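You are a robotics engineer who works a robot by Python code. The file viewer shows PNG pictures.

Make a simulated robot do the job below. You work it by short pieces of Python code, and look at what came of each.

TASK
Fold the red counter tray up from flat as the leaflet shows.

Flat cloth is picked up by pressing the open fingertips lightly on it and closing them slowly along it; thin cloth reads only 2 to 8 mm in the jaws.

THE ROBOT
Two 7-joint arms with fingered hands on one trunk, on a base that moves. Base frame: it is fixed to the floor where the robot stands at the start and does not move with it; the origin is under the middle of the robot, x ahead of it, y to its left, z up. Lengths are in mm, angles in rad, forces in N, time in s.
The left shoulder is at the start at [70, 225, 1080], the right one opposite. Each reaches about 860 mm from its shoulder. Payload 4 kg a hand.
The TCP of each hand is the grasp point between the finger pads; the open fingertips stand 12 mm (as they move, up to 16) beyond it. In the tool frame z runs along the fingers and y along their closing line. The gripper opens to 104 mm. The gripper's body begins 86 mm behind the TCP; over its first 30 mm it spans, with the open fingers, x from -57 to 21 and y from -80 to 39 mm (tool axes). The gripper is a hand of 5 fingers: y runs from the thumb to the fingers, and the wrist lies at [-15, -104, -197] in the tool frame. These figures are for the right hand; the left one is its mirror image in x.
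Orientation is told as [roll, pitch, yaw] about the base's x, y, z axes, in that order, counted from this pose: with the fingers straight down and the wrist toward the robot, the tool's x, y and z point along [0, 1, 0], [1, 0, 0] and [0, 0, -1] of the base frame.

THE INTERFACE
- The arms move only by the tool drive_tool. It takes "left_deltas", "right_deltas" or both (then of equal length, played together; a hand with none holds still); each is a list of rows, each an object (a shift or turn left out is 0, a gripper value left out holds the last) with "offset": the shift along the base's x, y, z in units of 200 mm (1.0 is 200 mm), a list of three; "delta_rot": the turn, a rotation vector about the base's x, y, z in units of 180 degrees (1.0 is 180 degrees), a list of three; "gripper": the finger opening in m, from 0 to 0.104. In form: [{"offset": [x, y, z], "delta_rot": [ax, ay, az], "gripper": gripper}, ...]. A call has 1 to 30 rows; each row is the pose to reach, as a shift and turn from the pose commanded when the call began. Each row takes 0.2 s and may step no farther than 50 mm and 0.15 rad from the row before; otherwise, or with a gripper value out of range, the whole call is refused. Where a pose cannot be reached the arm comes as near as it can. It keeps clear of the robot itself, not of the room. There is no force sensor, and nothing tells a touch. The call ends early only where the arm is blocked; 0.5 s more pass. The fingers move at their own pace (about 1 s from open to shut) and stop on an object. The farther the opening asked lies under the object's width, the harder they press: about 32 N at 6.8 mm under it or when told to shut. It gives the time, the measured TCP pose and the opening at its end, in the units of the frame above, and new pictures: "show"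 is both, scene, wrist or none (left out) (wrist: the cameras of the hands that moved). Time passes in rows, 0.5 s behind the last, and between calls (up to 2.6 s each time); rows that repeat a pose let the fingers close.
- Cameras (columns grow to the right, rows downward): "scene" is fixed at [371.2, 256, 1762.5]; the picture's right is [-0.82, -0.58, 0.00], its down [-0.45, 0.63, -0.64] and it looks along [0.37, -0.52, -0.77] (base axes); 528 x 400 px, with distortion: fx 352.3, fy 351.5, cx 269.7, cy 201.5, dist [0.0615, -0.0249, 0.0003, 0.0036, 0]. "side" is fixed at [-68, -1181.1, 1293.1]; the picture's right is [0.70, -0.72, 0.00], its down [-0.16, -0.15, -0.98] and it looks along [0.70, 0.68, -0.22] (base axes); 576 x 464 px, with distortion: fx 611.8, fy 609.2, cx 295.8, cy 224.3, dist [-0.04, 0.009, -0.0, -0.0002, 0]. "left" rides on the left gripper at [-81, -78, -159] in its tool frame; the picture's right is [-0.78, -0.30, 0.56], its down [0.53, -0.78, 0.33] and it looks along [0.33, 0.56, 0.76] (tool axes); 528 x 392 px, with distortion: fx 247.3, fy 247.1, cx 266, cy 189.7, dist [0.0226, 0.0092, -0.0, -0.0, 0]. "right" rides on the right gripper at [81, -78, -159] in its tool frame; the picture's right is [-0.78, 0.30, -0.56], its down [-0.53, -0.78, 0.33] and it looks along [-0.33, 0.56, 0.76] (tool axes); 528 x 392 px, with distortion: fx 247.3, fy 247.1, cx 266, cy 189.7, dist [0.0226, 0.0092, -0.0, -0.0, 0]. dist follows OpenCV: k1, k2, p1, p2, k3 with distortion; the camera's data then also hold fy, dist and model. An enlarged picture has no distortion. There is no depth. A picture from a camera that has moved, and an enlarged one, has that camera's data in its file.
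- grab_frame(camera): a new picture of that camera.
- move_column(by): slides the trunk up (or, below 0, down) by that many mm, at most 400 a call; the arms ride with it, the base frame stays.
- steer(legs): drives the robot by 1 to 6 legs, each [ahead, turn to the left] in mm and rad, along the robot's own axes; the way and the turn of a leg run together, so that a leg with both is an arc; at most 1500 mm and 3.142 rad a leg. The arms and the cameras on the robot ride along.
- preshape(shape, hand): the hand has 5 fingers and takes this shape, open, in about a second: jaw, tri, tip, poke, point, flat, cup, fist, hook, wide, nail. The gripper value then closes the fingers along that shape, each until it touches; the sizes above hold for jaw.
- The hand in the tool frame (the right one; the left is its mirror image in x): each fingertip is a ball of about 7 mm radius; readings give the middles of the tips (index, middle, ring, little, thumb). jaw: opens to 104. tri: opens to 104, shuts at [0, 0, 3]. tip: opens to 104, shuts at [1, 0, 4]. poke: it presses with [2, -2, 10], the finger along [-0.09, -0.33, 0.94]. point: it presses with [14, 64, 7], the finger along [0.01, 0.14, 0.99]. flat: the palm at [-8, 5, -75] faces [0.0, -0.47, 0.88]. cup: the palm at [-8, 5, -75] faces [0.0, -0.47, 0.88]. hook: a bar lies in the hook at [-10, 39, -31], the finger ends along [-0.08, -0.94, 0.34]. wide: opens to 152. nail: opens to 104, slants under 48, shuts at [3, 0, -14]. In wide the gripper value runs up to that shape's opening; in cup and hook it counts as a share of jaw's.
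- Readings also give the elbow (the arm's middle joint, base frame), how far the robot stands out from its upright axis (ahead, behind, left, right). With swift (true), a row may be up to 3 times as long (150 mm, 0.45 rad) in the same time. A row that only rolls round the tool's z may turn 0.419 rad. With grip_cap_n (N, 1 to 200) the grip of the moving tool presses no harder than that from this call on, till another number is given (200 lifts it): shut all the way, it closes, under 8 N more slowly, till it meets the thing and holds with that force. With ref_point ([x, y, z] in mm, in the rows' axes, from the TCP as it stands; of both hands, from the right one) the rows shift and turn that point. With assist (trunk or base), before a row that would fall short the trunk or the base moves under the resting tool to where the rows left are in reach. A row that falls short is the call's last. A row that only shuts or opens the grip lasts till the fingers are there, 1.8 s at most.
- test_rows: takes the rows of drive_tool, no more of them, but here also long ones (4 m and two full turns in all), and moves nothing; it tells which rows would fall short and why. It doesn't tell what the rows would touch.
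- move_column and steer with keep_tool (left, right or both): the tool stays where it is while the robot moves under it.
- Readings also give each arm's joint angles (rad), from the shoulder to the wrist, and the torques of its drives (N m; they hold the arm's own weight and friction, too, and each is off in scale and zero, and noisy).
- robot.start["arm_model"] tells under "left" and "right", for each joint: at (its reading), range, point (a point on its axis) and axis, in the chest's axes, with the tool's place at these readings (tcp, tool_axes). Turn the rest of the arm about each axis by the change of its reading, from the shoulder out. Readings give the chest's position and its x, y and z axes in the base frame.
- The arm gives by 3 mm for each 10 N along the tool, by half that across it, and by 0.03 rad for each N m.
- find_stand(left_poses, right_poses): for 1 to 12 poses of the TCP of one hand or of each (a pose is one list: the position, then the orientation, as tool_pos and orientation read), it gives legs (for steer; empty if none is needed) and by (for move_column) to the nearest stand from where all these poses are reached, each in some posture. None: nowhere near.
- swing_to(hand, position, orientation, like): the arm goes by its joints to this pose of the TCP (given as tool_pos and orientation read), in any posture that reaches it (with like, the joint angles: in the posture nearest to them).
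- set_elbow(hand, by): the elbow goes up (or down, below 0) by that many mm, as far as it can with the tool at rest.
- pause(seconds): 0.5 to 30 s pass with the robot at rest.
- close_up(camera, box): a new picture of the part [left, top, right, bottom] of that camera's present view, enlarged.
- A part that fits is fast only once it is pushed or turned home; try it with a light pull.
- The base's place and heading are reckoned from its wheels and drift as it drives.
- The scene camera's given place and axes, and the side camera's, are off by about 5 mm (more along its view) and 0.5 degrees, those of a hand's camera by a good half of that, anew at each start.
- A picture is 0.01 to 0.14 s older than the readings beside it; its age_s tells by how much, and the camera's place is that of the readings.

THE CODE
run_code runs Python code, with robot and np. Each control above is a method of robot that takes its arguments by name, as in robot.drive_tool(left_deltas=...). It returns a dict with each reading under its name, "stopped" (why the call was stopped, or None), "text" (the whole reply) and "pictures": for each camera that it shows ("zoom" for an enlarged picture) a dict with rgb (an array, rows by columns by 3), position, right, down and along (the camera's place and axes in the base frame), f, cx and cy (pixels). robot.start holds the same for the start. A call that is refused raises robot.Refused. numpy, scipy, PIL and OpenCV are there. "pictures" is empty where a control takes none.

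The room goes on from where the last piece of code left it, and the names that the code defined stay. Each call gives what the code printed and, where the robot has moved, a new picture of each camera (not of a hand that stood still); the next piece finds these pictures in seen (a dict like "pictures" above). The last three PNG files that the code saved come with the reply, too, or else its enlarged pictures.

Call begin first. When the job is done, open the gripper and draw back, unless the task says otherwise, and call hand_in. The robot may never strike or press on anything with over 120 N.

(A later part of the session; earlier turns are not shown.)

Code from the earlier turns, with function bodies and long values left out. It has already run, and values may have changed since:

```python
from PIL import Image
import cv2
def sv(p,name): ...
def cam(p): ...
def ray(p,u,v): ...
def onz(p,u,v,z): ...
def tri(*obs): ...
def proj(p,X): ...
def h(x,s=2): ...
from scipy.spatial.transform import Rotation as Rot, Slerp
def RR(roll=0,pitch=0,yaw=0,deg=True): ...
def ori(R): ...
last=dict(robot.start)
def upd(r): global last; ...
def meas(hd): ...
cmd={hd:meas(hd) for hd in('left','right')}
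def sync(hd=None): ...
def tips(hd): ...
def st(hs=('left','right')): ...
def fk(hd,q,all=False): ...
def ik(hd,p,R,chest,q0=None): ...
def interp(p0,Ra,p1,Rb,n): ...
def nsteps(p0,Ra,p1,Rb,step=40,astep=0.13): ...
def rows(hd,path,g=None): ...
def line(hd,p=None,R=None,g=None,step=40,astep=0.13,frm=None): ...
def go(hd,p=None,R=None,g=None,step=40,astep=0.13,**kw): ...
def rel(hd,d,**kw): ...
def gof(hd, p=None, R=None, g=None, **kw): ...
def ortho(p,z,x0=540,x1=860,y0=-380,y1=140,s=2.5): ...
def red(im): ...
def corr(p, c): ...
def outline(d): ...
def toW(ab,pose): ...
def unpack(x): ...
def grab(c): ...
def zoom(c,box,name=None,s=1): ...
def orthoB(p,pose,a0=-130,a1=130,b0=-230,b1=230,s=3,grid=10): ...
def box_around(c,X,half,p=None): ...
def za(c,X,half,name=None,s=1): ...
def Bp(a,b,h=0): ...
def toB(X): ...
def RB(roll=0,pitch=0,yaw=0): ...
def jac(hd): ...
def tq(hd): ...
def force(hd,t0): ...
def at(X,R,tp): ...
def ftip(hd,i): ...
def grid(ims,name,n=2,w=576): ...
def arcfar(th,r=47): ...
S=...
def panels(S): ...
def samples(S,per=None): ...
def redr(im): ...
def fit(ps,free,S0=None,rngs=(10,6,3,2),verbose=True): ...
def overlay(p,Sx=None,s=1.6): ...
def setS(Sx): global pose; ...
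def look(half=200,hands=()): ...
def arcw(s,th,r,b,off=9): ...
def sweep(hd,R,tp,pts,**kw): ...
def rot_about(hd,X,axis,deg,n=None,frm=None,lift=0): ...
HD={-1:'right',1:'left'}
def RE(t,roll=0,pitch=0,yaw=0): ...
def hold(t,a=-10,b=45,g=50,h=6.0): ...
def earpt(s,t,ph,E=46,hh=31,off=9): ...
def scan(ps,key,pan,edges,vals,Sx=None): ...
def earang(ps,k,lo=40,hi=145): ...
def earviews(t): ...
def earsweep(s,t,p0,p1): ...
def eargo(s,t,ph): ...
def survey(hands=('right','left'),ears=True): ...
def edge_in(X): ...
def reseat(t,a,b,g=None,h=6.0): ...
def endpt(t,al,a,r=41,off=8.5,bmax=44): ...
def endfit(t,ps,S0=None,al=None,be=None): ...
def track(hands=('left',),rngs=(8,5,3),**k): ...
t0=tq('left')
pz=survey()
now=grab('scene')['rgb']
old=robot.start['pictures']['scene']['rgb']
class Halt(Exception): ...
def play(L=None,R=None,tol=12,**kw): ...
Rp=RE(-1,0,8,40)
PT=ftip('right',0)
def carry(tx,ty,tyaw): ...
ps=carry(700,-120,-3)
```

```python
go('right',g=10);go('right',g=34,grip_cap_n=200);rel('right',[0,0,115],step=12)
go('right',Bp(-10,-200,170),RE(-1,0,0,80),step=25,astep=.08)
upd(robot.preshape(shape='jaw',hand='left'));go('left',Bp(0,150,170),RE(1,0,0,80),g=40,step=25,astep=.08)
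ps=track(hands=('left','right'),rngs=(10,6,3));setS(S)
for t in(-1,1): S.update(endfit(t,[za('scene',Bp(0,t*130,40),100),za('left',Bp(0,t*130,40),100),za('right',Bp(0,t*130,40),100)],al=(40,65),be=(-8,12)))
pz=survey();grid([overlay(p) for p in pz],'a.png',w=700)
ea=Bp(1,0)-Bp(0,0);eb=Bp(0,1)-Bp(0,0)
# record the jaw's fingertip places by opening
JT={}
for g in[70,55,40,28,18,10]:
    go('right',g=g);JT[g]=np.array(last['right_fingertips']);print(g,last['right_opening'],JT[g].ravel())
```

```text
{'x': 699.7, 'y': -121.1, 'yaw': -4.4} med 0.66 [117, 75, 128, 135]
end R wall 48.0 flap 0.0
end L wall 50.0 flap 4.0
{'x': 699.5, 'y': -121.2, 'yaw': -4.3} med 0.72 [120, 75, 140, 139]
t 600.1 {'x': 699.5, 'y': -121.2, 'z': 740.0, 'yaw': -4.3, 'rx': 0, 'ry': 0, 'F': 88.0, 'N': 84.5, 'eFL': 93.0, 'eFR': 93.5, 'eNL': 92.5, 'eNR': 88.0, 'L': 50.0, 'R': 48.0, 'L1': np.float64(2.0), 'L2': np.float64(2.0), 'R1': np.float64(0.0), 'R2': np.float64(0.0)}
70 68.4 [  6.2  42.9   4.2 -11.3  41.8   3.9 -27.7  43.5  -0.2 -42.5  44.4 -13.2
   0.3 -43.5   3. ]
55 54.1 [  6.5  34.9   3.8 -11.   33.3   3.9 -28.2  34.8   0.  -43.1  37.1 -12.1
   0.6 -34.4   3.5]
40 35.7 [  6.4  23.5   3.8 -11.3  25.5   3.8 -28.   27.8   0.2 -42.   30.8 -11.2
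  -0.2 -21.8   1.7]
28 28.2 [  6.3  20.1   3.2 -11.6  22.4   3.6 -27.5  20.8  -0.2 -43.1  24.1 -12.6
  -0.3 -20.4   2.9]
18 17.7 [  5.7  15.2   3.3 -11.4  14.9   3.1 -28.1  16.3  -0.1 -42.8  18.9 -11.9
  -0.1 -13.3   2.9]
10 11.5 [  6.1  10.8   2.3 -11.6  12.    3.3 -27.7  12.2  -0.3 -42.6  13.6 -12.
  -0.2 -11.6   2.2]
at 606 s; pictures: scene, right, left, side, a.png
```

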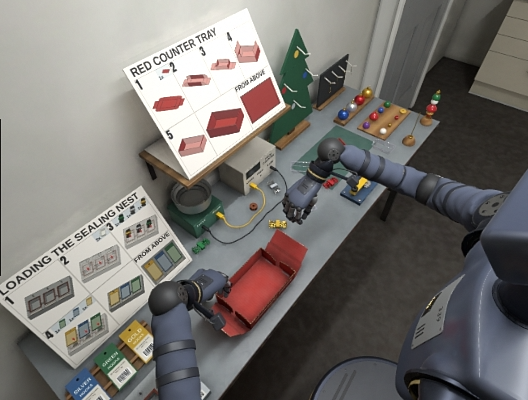

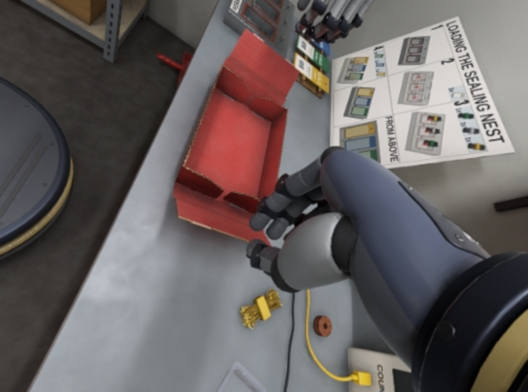

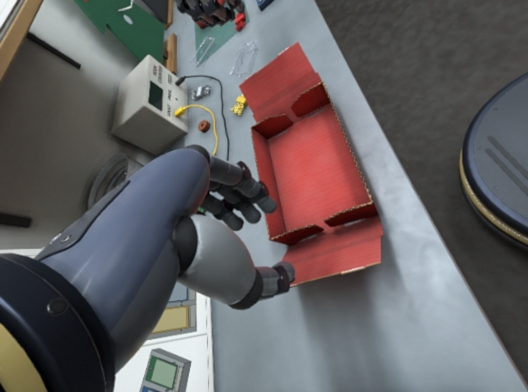

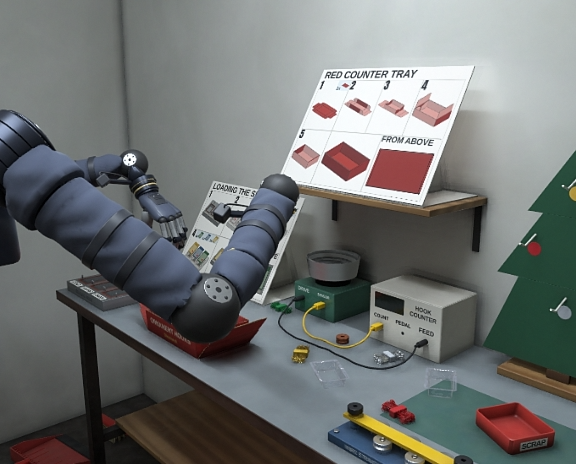

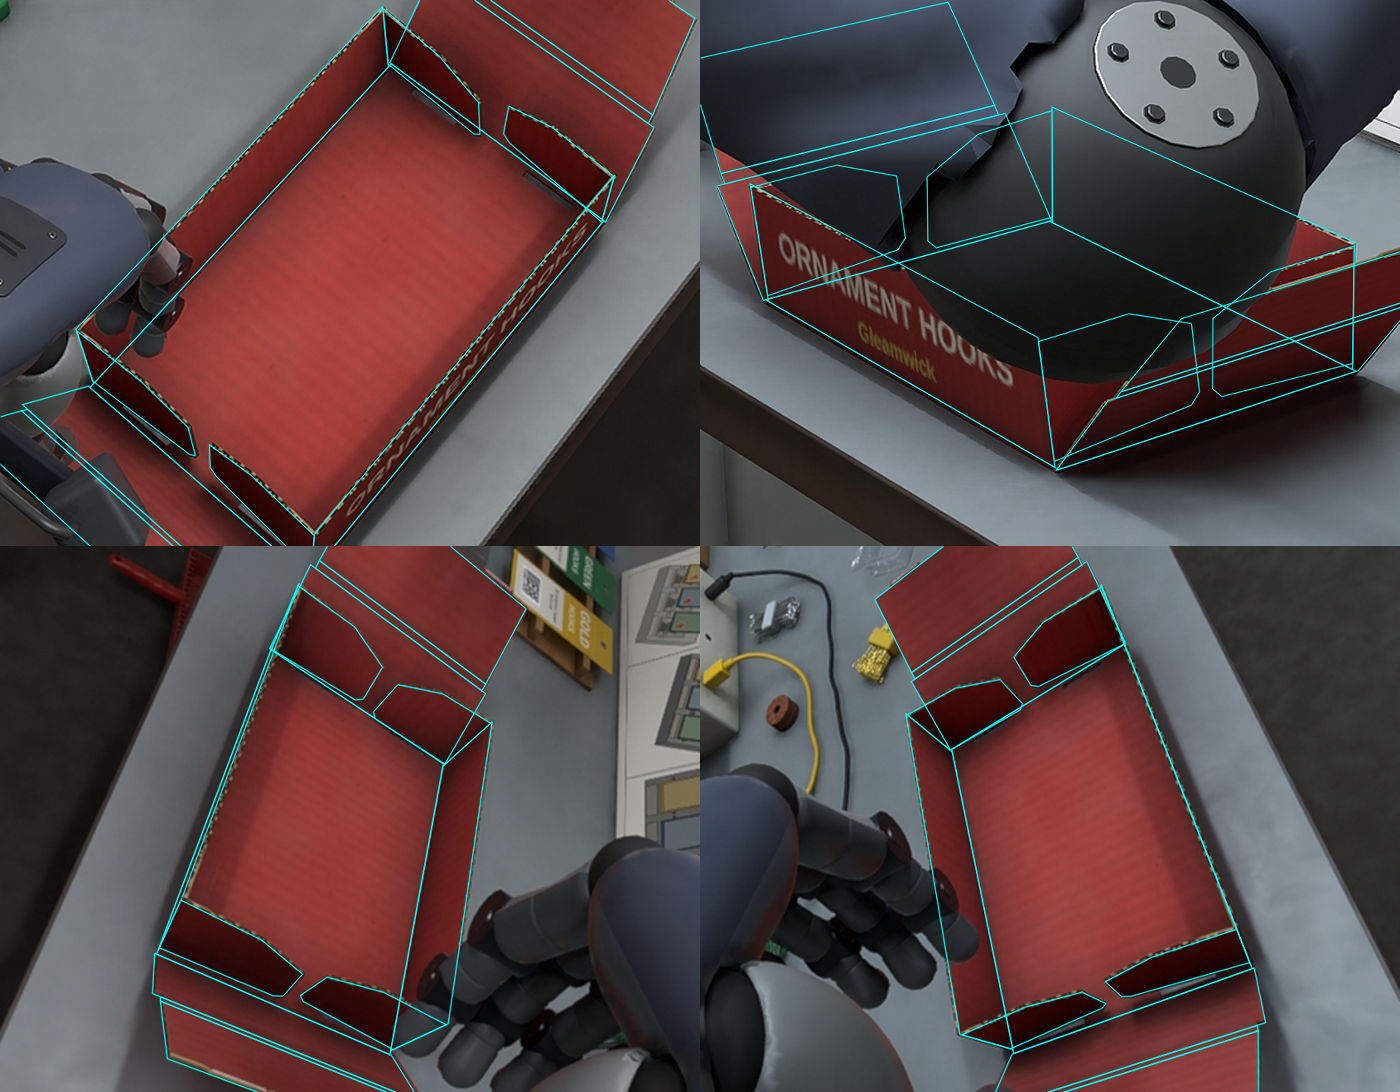

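```python
def UP(t,u,hh,a=-8): return Bp(a,t*(106.3-u),hh)
def jawpose(t,C,pitch,g,a=-8):
    # finger-tip middle at C=(u,h)
    R=RE(t,0,pitch,90);return (at(UP(t,C[0],C[1],a),R,[0,g/2+7.3,3.5]),R,g)
def flapC(be,r,off=8.6):
    B=np.radians(be);return np.array([4.7*np.sin(B/2)+r*np.sin(B)-off*np.cos(B),52.3+4.7*np.cos(B/2)+r*np.cos(B)+off*np.sin(B)])
def edgeC(al,be):
    A=np.radians(al);B=np.radians(al+be);return np.array([-54.5*np.cos(A)-51*np.cos(B)-9,54.5*np.sin(A)+51*np.sin(B)-13])
def pinchpose(t,be,r,hT,pre=1.0,a=-8,gq=None):
    C=flapC(be,r);T=np.array([-8.6+pre,hT]);d=C-T;W=np.linalg.norm(d);pitch=np.degrees(np.arctan2(-d[1],d[0]));g=W-14.6
    if gq is not None: g=gq
    M=(C+T)/2;R=RE(t,0,pitch,90)
    return (at(UP(t,M[0],M[1],a),R,[0,0,3.2]),R,g),pitch,W-14.6
for be,r_,hT in[(85,38,33),(100,37,34),(115,36,35),(130,35,36),(145,33.5,37),(160,32,38),(170,31,38.5),(180,30,38.5)]:
    print(be,np.round(pinchpose(-1,be,r_,hT)[1:],1))
go('left',Bp(-5,60,140),RE(1,0,0,90),g=32,step=25,astep=.08);hold(1,a=-5,b=60,g=32,h=5)
ps=track(hands=('left','right'));setS(S)
P0=jawpose(-1,edgeC(48,0)+[-14,50],-30,60)
go('right',P0[0],P0[1],g=60,step=25,astep=.08)
tp=[jawpose(-1,edgeC(48,0),-30,60),jawpose(-1,flapC(16,40),-30,60),jawpose(-1,flapC(60,39),-30,60)]+[pinchpose(-1,be,r_,hT)[0] for be,r_,hT in[(85,38,33),(115,36,35),(145,33.5,37),(170,31,38.5),(180,30,38.5)]]
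print(robot.test_rows(right_deltas=rows('right',tp))['text']);st()
```

```text
85 [-35.9  44.5]
100 [-25.4  39.8]
115 [-14.5  34.8]
130 [-3.1 29.7]
145 [ 8.6 24.2]
160 [21.  18.9]
170 [29.6 15.4]
180 [37.8 11.8]
hold [-2.4 59.1 11.8] [-0.3  1.3 15. ]
{'x': 698.6, 'y': -121.8, 'yaw': -4.1} med 0.95 [105, 75, 102, 122]
every row is in reach
right fingertips at the last pose, as now bent (base frame): [[679.0, -195.0, 749.0], [696.0, -196.0, 749.0], [713.0, -195.0, 753.0], [728.0, -186.0, 760.0], [682.0, -254.0, 796.0]]
left pos [701.6 -62.  754.9] err [ 2.6 -1.   8.4] ori [  0.6  -0.5 -94.5] open 33.2 jaw q [0.829, 0.407, -1.08, 1.22, 1.482, -1.124, -1.14]
right pos [ 674.7 -355.5  839.8] err [ 0.7 -1.  -1.5] ori [  0.1 -30.4  85.7] open 60.2 jaw q [0.417, 0.635, -0.236, 1.272, 1.843, -1.513, -1.503]
at 615 s; pictures: scene, right, left, side, 1156_zoom.png, 1158_zoom.png
```

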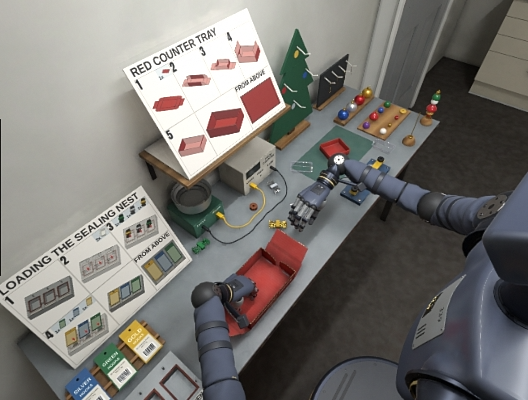

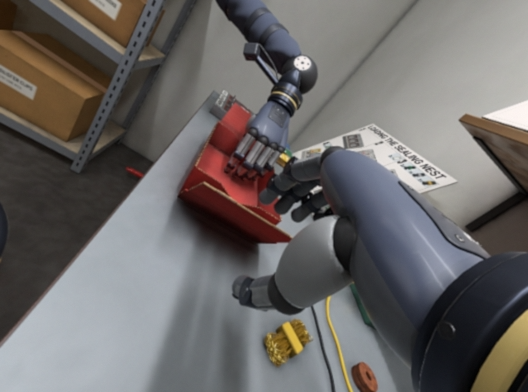

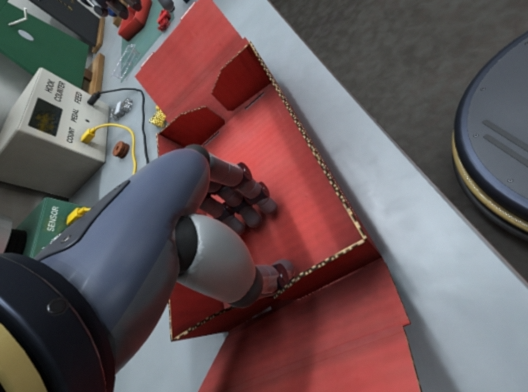

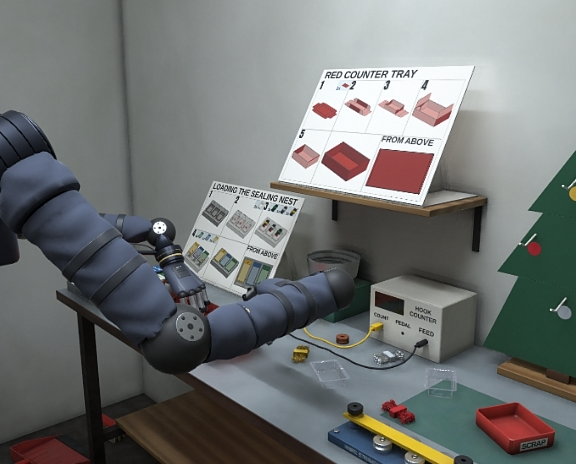

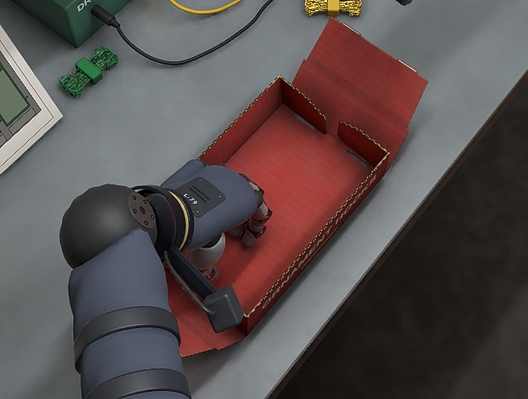

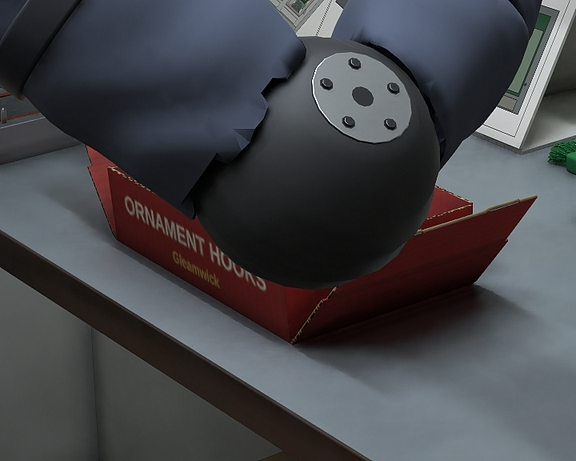

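```python
r=upd(robot.set_elbow(hand='right',by=110));print(last['right_elbow']);sync('right')
def run(hd,poses,step=5,astep=.06,**kw):
    pa=[];prev=cmd[hd]
    for P in poses:
        seg=line(hd,P[0],P[1],P[2] if len(P)>2 else None,step=step,astep=astep,frm=prev);pa+=seg;prev=seg[-1]
    return play(L=pa,**kw) if hd=='left' else play(R=pa,**kw)
def UH(t,X):
    B=np.atleast_2d(toB(X));return np.c_[106.3-t*B[:,1],B[:,2]]
def status(t,al,be,name='a.png',fitit=True):
    hd=HD[t];print('tips(u,h)',UH(t,tips(hd)).ravel(),'open',last[hd+'_opening'],'F',force(hd,t0))
    c=UP(t,15,45,0);ps=[za('scene',c,85),za(HD[-t],c,85),za(hd,c,85),za('side',c,85)]
    Sx=endfit(t,ps,al=al,be=be) if fitit else None
    grid([overlay(p,Sx) if fitit else p['rgb'] for p in ps],name,w=740);return Sx,ps
P=jawpose(-1,edgeC(48,0)+[-14,0],-30,60);gof('right',P[0],P[1],step=10);t0=tq('right')
run('right',[jawpose(-1,edgeC(al,be),-30,60) for al,be in[(48,0),(54,4),(60,8),(68,11),(75,14)]]+[jawpose(-1,flapC(be,40),-30,60) for be in(16,24,32)])
Sx,ps=status(-1,(75,98),(10,60))
```

```text
[390.8, -606.1, 1074.4]
tips(u,h) [ 12.8  94.7  15.   94.2  12.1  97.9  10.1 109.  -51.   57.8] open 61.5 F [ 0.3 -2.8 -1.8]
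end R wall 95.0 flap 22.0
at 625 s; pictures: scene, right, side, a.png
```

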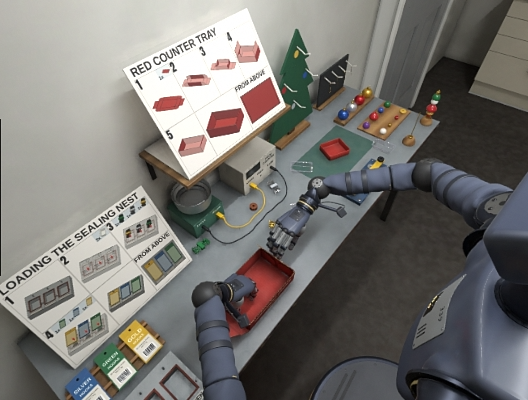

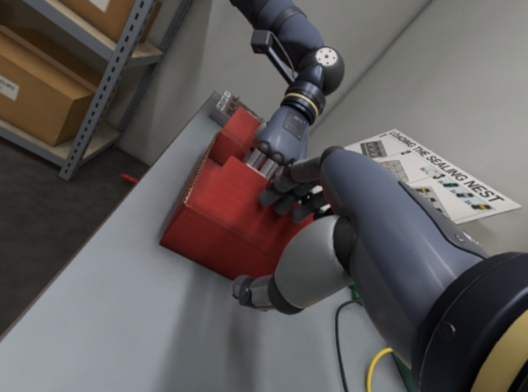

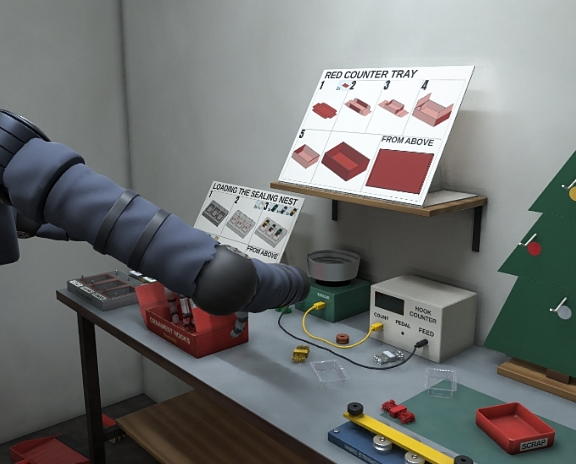

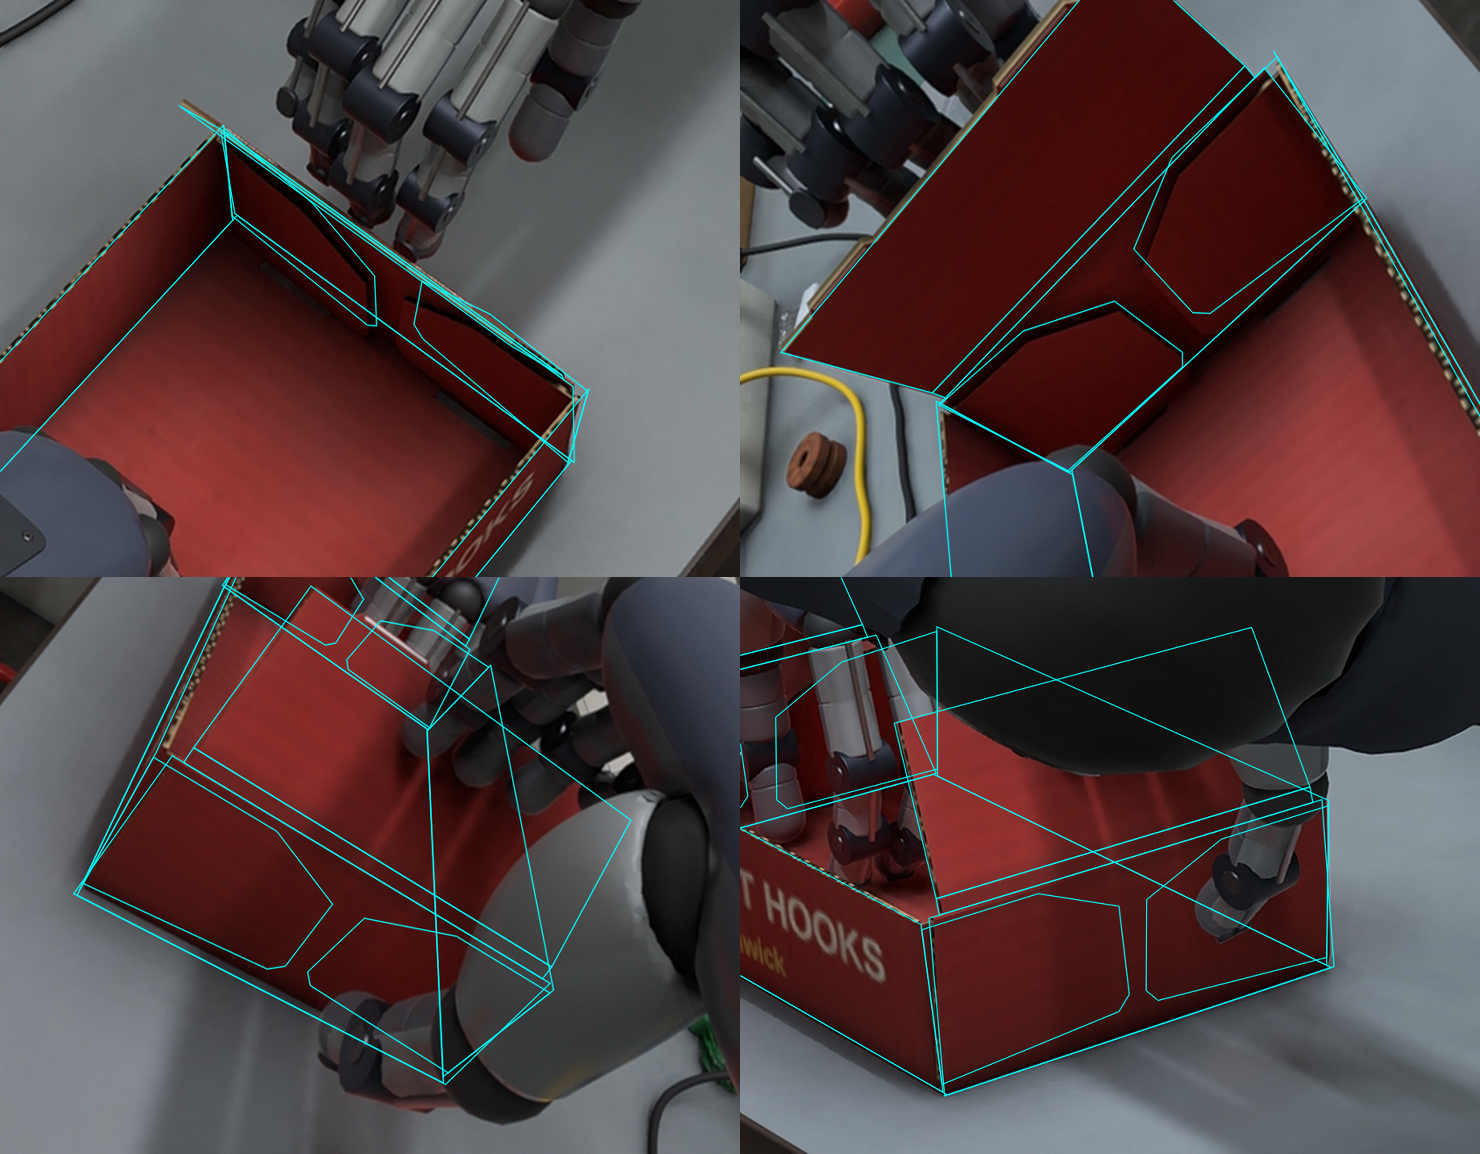

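```python
run('right',[jawpose(-1,flapC(be,r_),pi,g) for be,r_,pi,g in[(42,39.5,-30,60),(52,39,-31,60),(62,38.5,-32,60),(72,38,-33,60),(82,38,-33,60)]])
Sx,ps=status(-1,(80,105),(55,100))
```

```text
tips(u,h) [ 40.2  69.5  40.2  69.5  37.1  73.   34.5  84.  -23.6  29.5] open 61.1 F [ 0.4 -3.  -1. ]
end R wall 95.0 flap 73.0
at 628 s; pictures: scene, right, side, a.png
```

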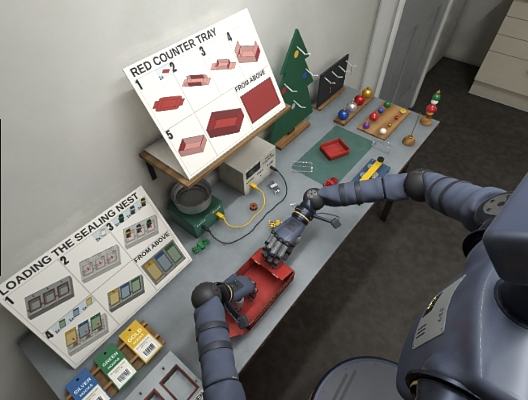

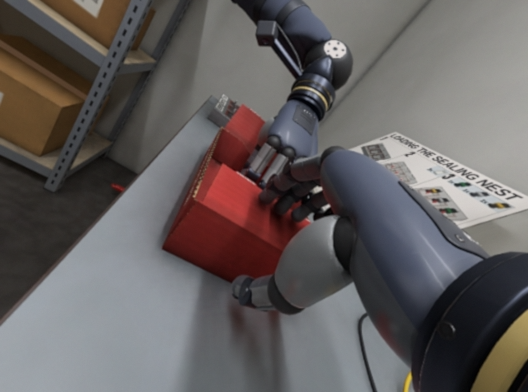

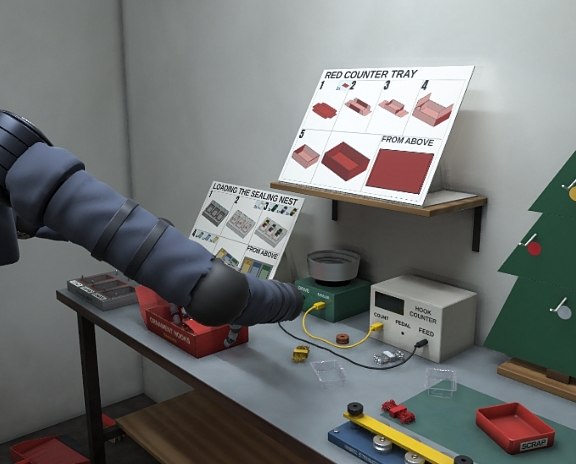

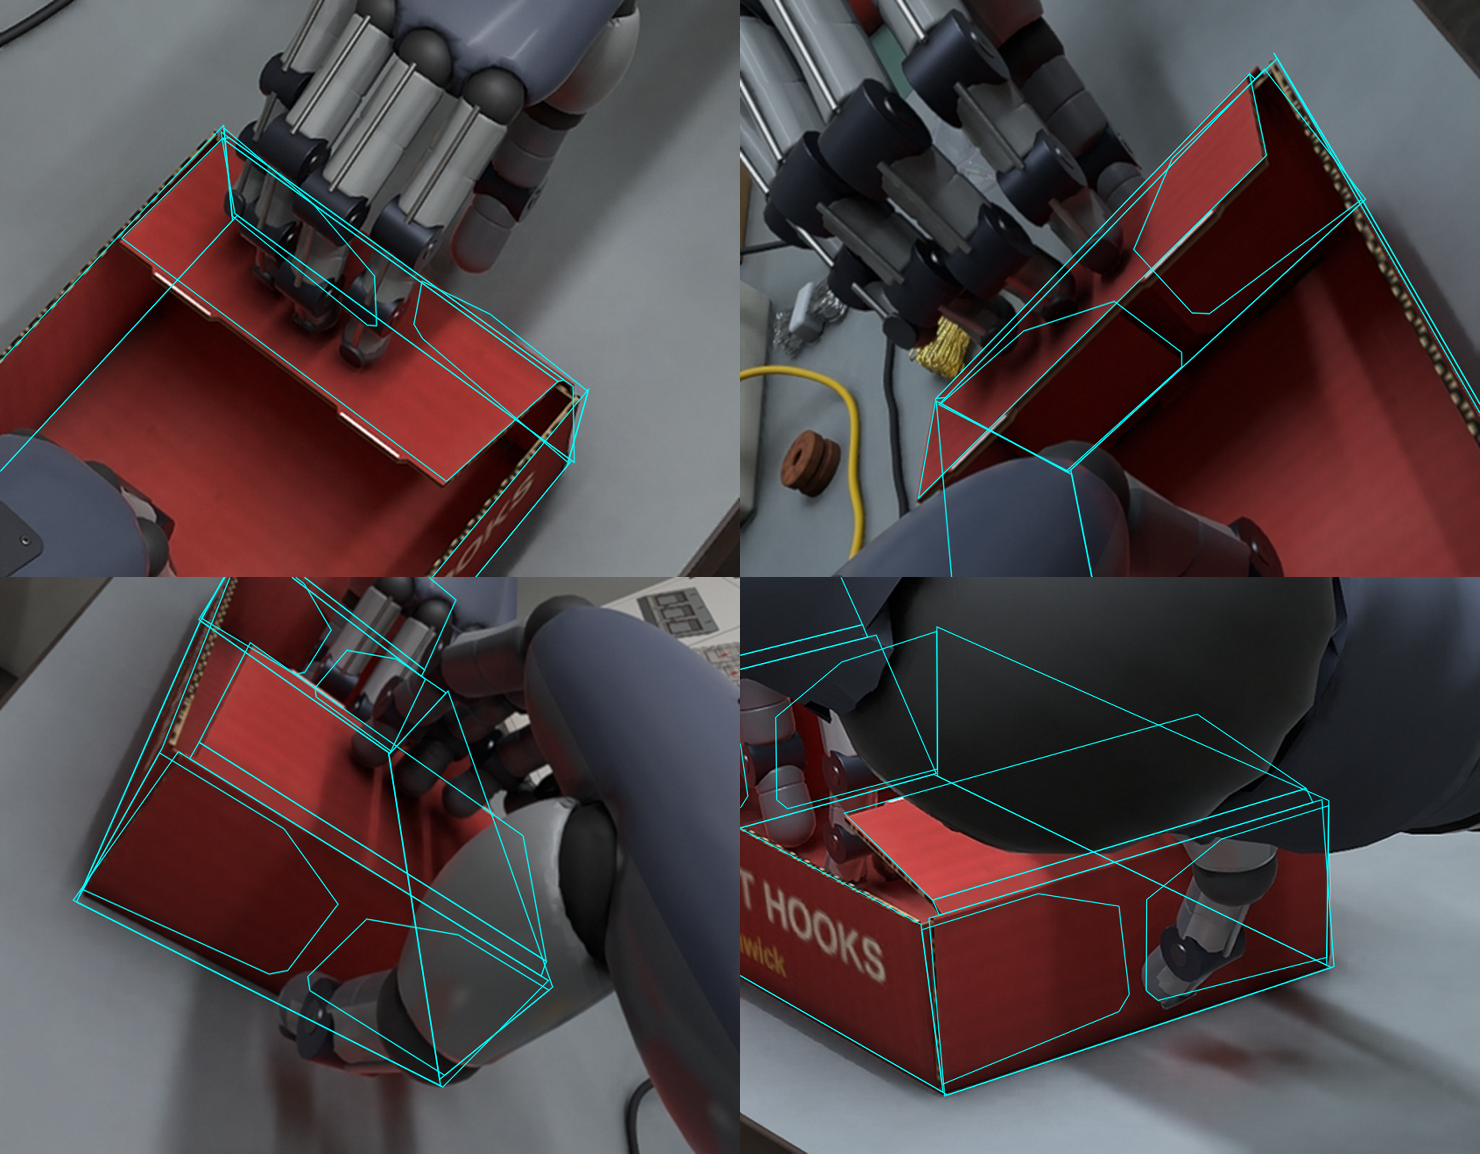

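```python
c=UP(-1,6,45,-64)
ims=[za('side',c,28),za('scene',c,30),za('left',c,25),za('right',c,30)]
grid([p['rgb'] for p in ims],'a.png',w=740)
```

```text
at 628 s; pictures: a.png
```

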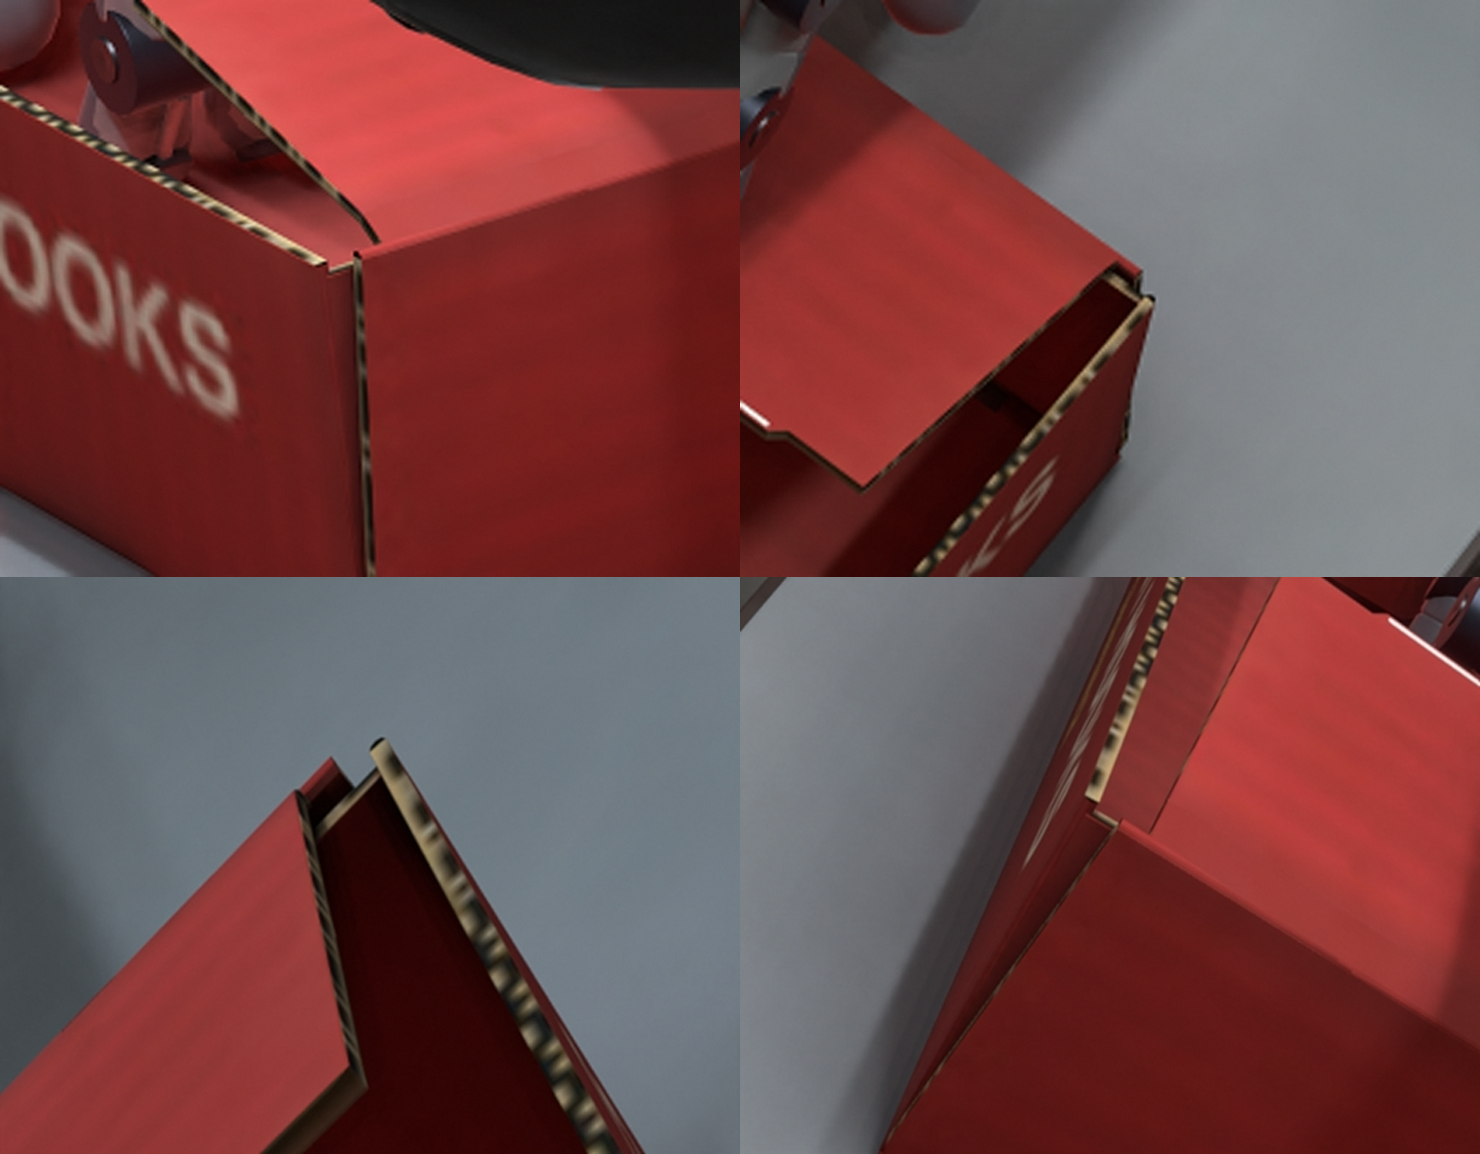

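```python
S.update(R=92,R1=38,R2=38)
ps=track(hands=('left','right'),rngs=(5,3,2));setS(S)
run('right',[jawpose(-1,flapC(be,38)+[1,0],pi,g) for be,pi,g in[(83,-34,56),(84,-35,52),(85,-36,48)]],step=3)
seq=[(88,38,33.5,44),(94,37.5,34,44),(100,37,34,40),(108,36.5,34.5,36),(115,36,35,36),(122,35.5,35.5,32),(130,35,36,29)]
run('right',[pinchpose(-1,be,r_,hT,pre=2,gq=g)[0] for be,r_,hT,g in seq],step=3,astep=.05)
Sx,ps=status(-1,(80,105),(105,150))
```

```text
{'x': 699.0, 'y': -120.3, 'yaw': -4.2} med 0.56 [108, 95, 72, 93]
tips(u,h) [35.  39.  37.7 39.9 33.8 42.3 32.9 55.  -2.7 38.3] open 29.1 F [-6.7 -6.9  4.1]
end R wall 92.0 flap 119.0
at 633 s; pictures: scene, right, side, a.png
```

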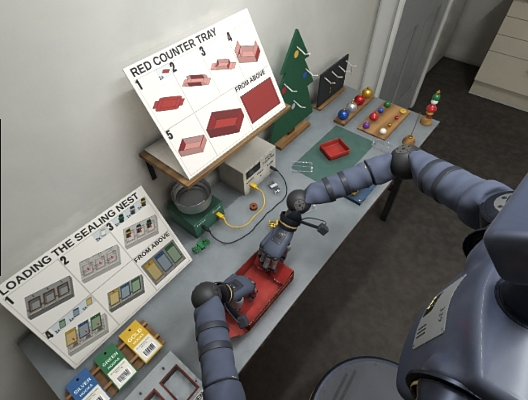

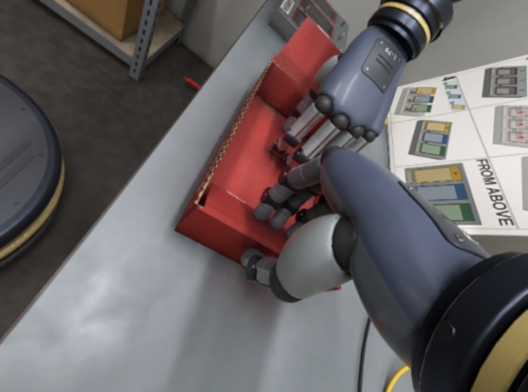

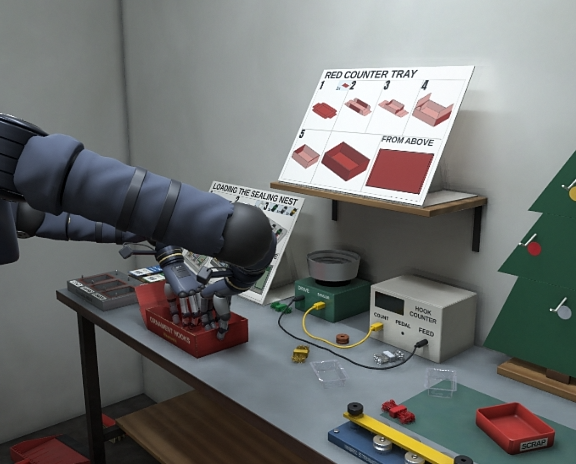

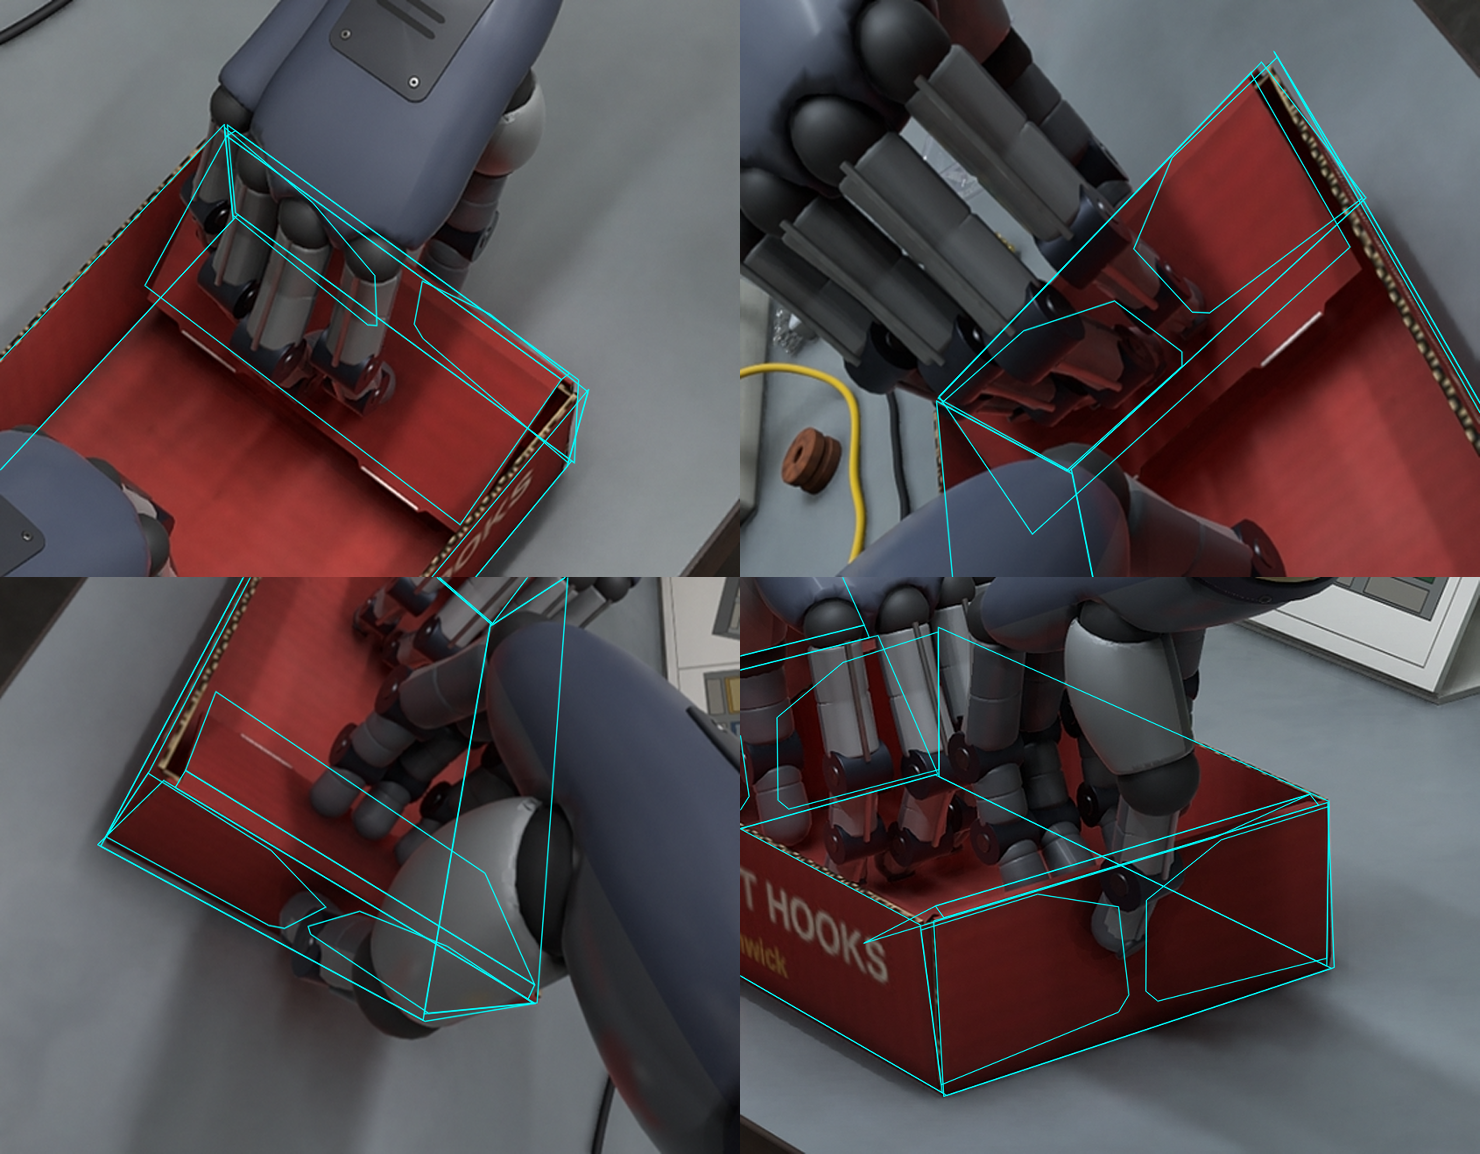

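```python
seq=[(137,34.5,36.5,29),(142,34,37,25),(148,33,37,25),(153,32.5,37.5,21.5),(158,32,38,21.5),(162,31.5,38,18)]
run('right',[pinchpose(-1,be,r_,hT,pre=2,gq=g)[0] for be,r_,hT,g in seq],step=3,astep=.05)
Sx,ps=status(-1,(80,105),(140,185),fitit=False)
```

```text
tips(u,h) [23.5 26.2 26.2 25.5 25.6 28.8 28.2 40.3 -2.1 38.8] open 19.8 F [-7.8 -3.7  3.9]
at 636 s; pictures: scene, right, left, side, a.png
```

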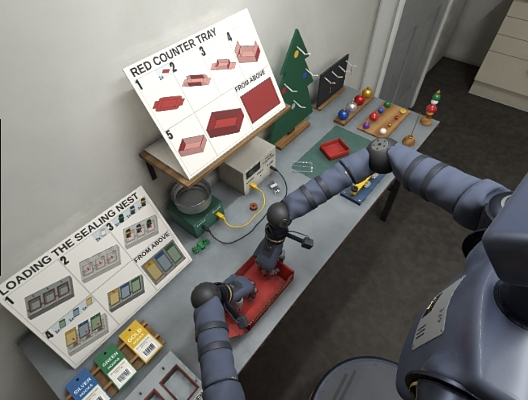

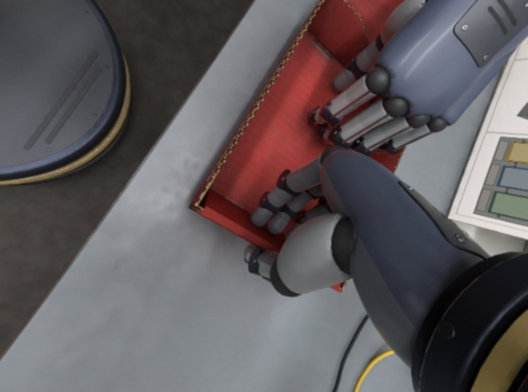

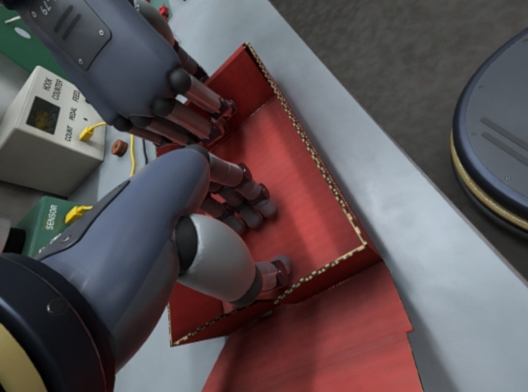

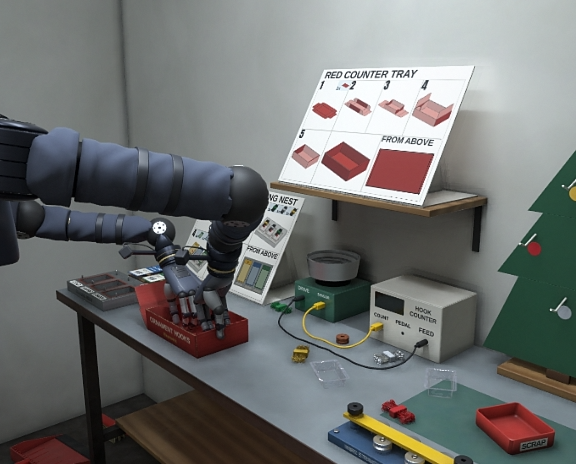

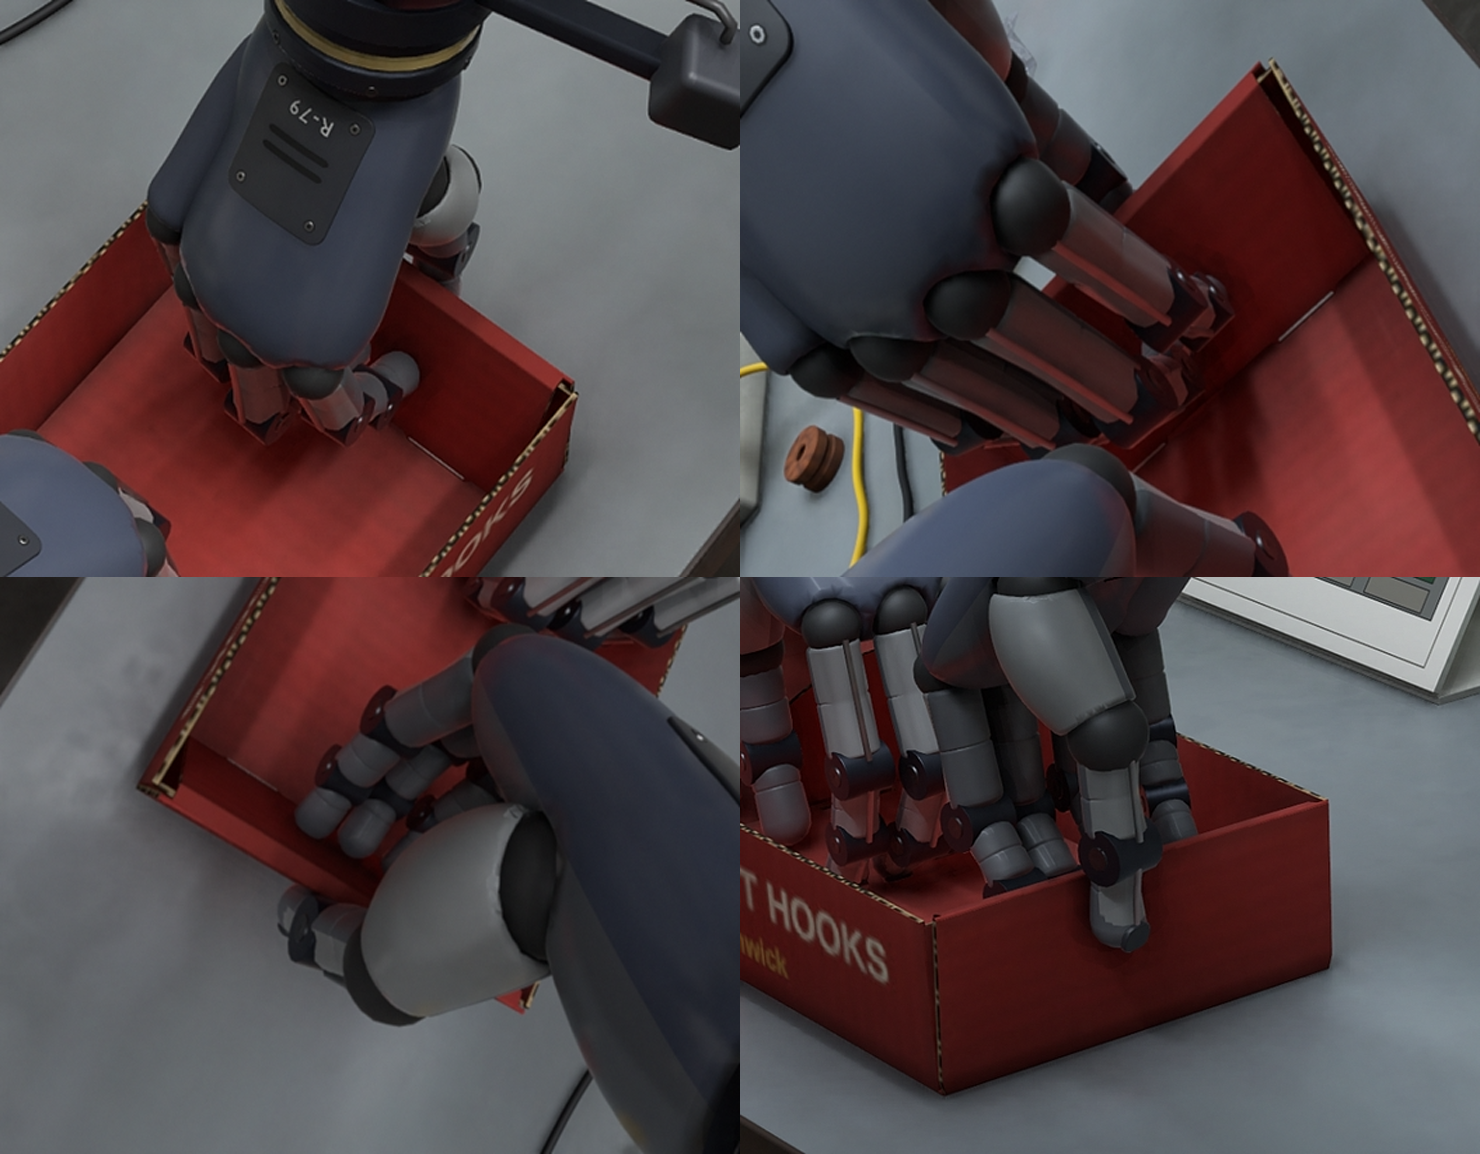

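```python
def tabviews(t,a=-35,half=22):
    c=UP(t,8,2,a);return [za('scene',c,half),za(HD[-t],c,half)]
def drawslots(p,t):
    im=cv2.resize(p['rgb'],None,fx=1.4,fy=1.4,interpolation=cv2.INTER_CUBIC);im=np.clip((im/255.)**.7*290,0,255).astype(np.uint8)
    for s in(-1,1):
        V=np.array([Bp(s*a,t*b,-1.5) for a,b in[(21.5,99.8),(49.5,99.8),(49.5,103.6),(21.5,103.6)]]);uv=(proj(p,V)+.5)*1.4-.5
        for q in uv: cv2.circle(im,tuple(np.round(q).astype(int)),2,(0,255,255),-1)
    return im
ims=[drawslots(p,-1) for p in tabviews(-1)]
seq=[(166,31.3,38.2,18),(170,31,38.5,14.5),(173,30.7,38.5,14.5)]
run('right',[pinchpose(-1,be,r_,hT,pre=1.5,gq=g)[0] for be,r_,hT,g in seq],step=3,astep=.05,grip_cap_n=14)
print(UH(-1,tips('right')).ravel(),last['right_opening'])
ims+=[drawslots(p,-1) for p in tabviews(-1)]
P=pinchpose(-1,176,30.5,38.5,pre=1.5,gq=9)[0];run('right',[P,P],step=3)
print(UH(-1,tips('right')).ravel(),last['right_opening'],force('right',t0))
ims+=[drawslots(p,-1) for p in tabviews(-1)]
grid(ims,'a.png',w=700)
```

```text
[21.2 25.6 23.4 24.3 21.2 29.7 27.8 39.1 -5.3 41.5] 19.3
[21.2 24.6 23.3 23.2 21.6 29.1 28.6 37.7 -6.1 42.8] 19.0 [-11.5  -1.6  10.1]
at 639 s; pictures: scene, right, side, a.png
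```

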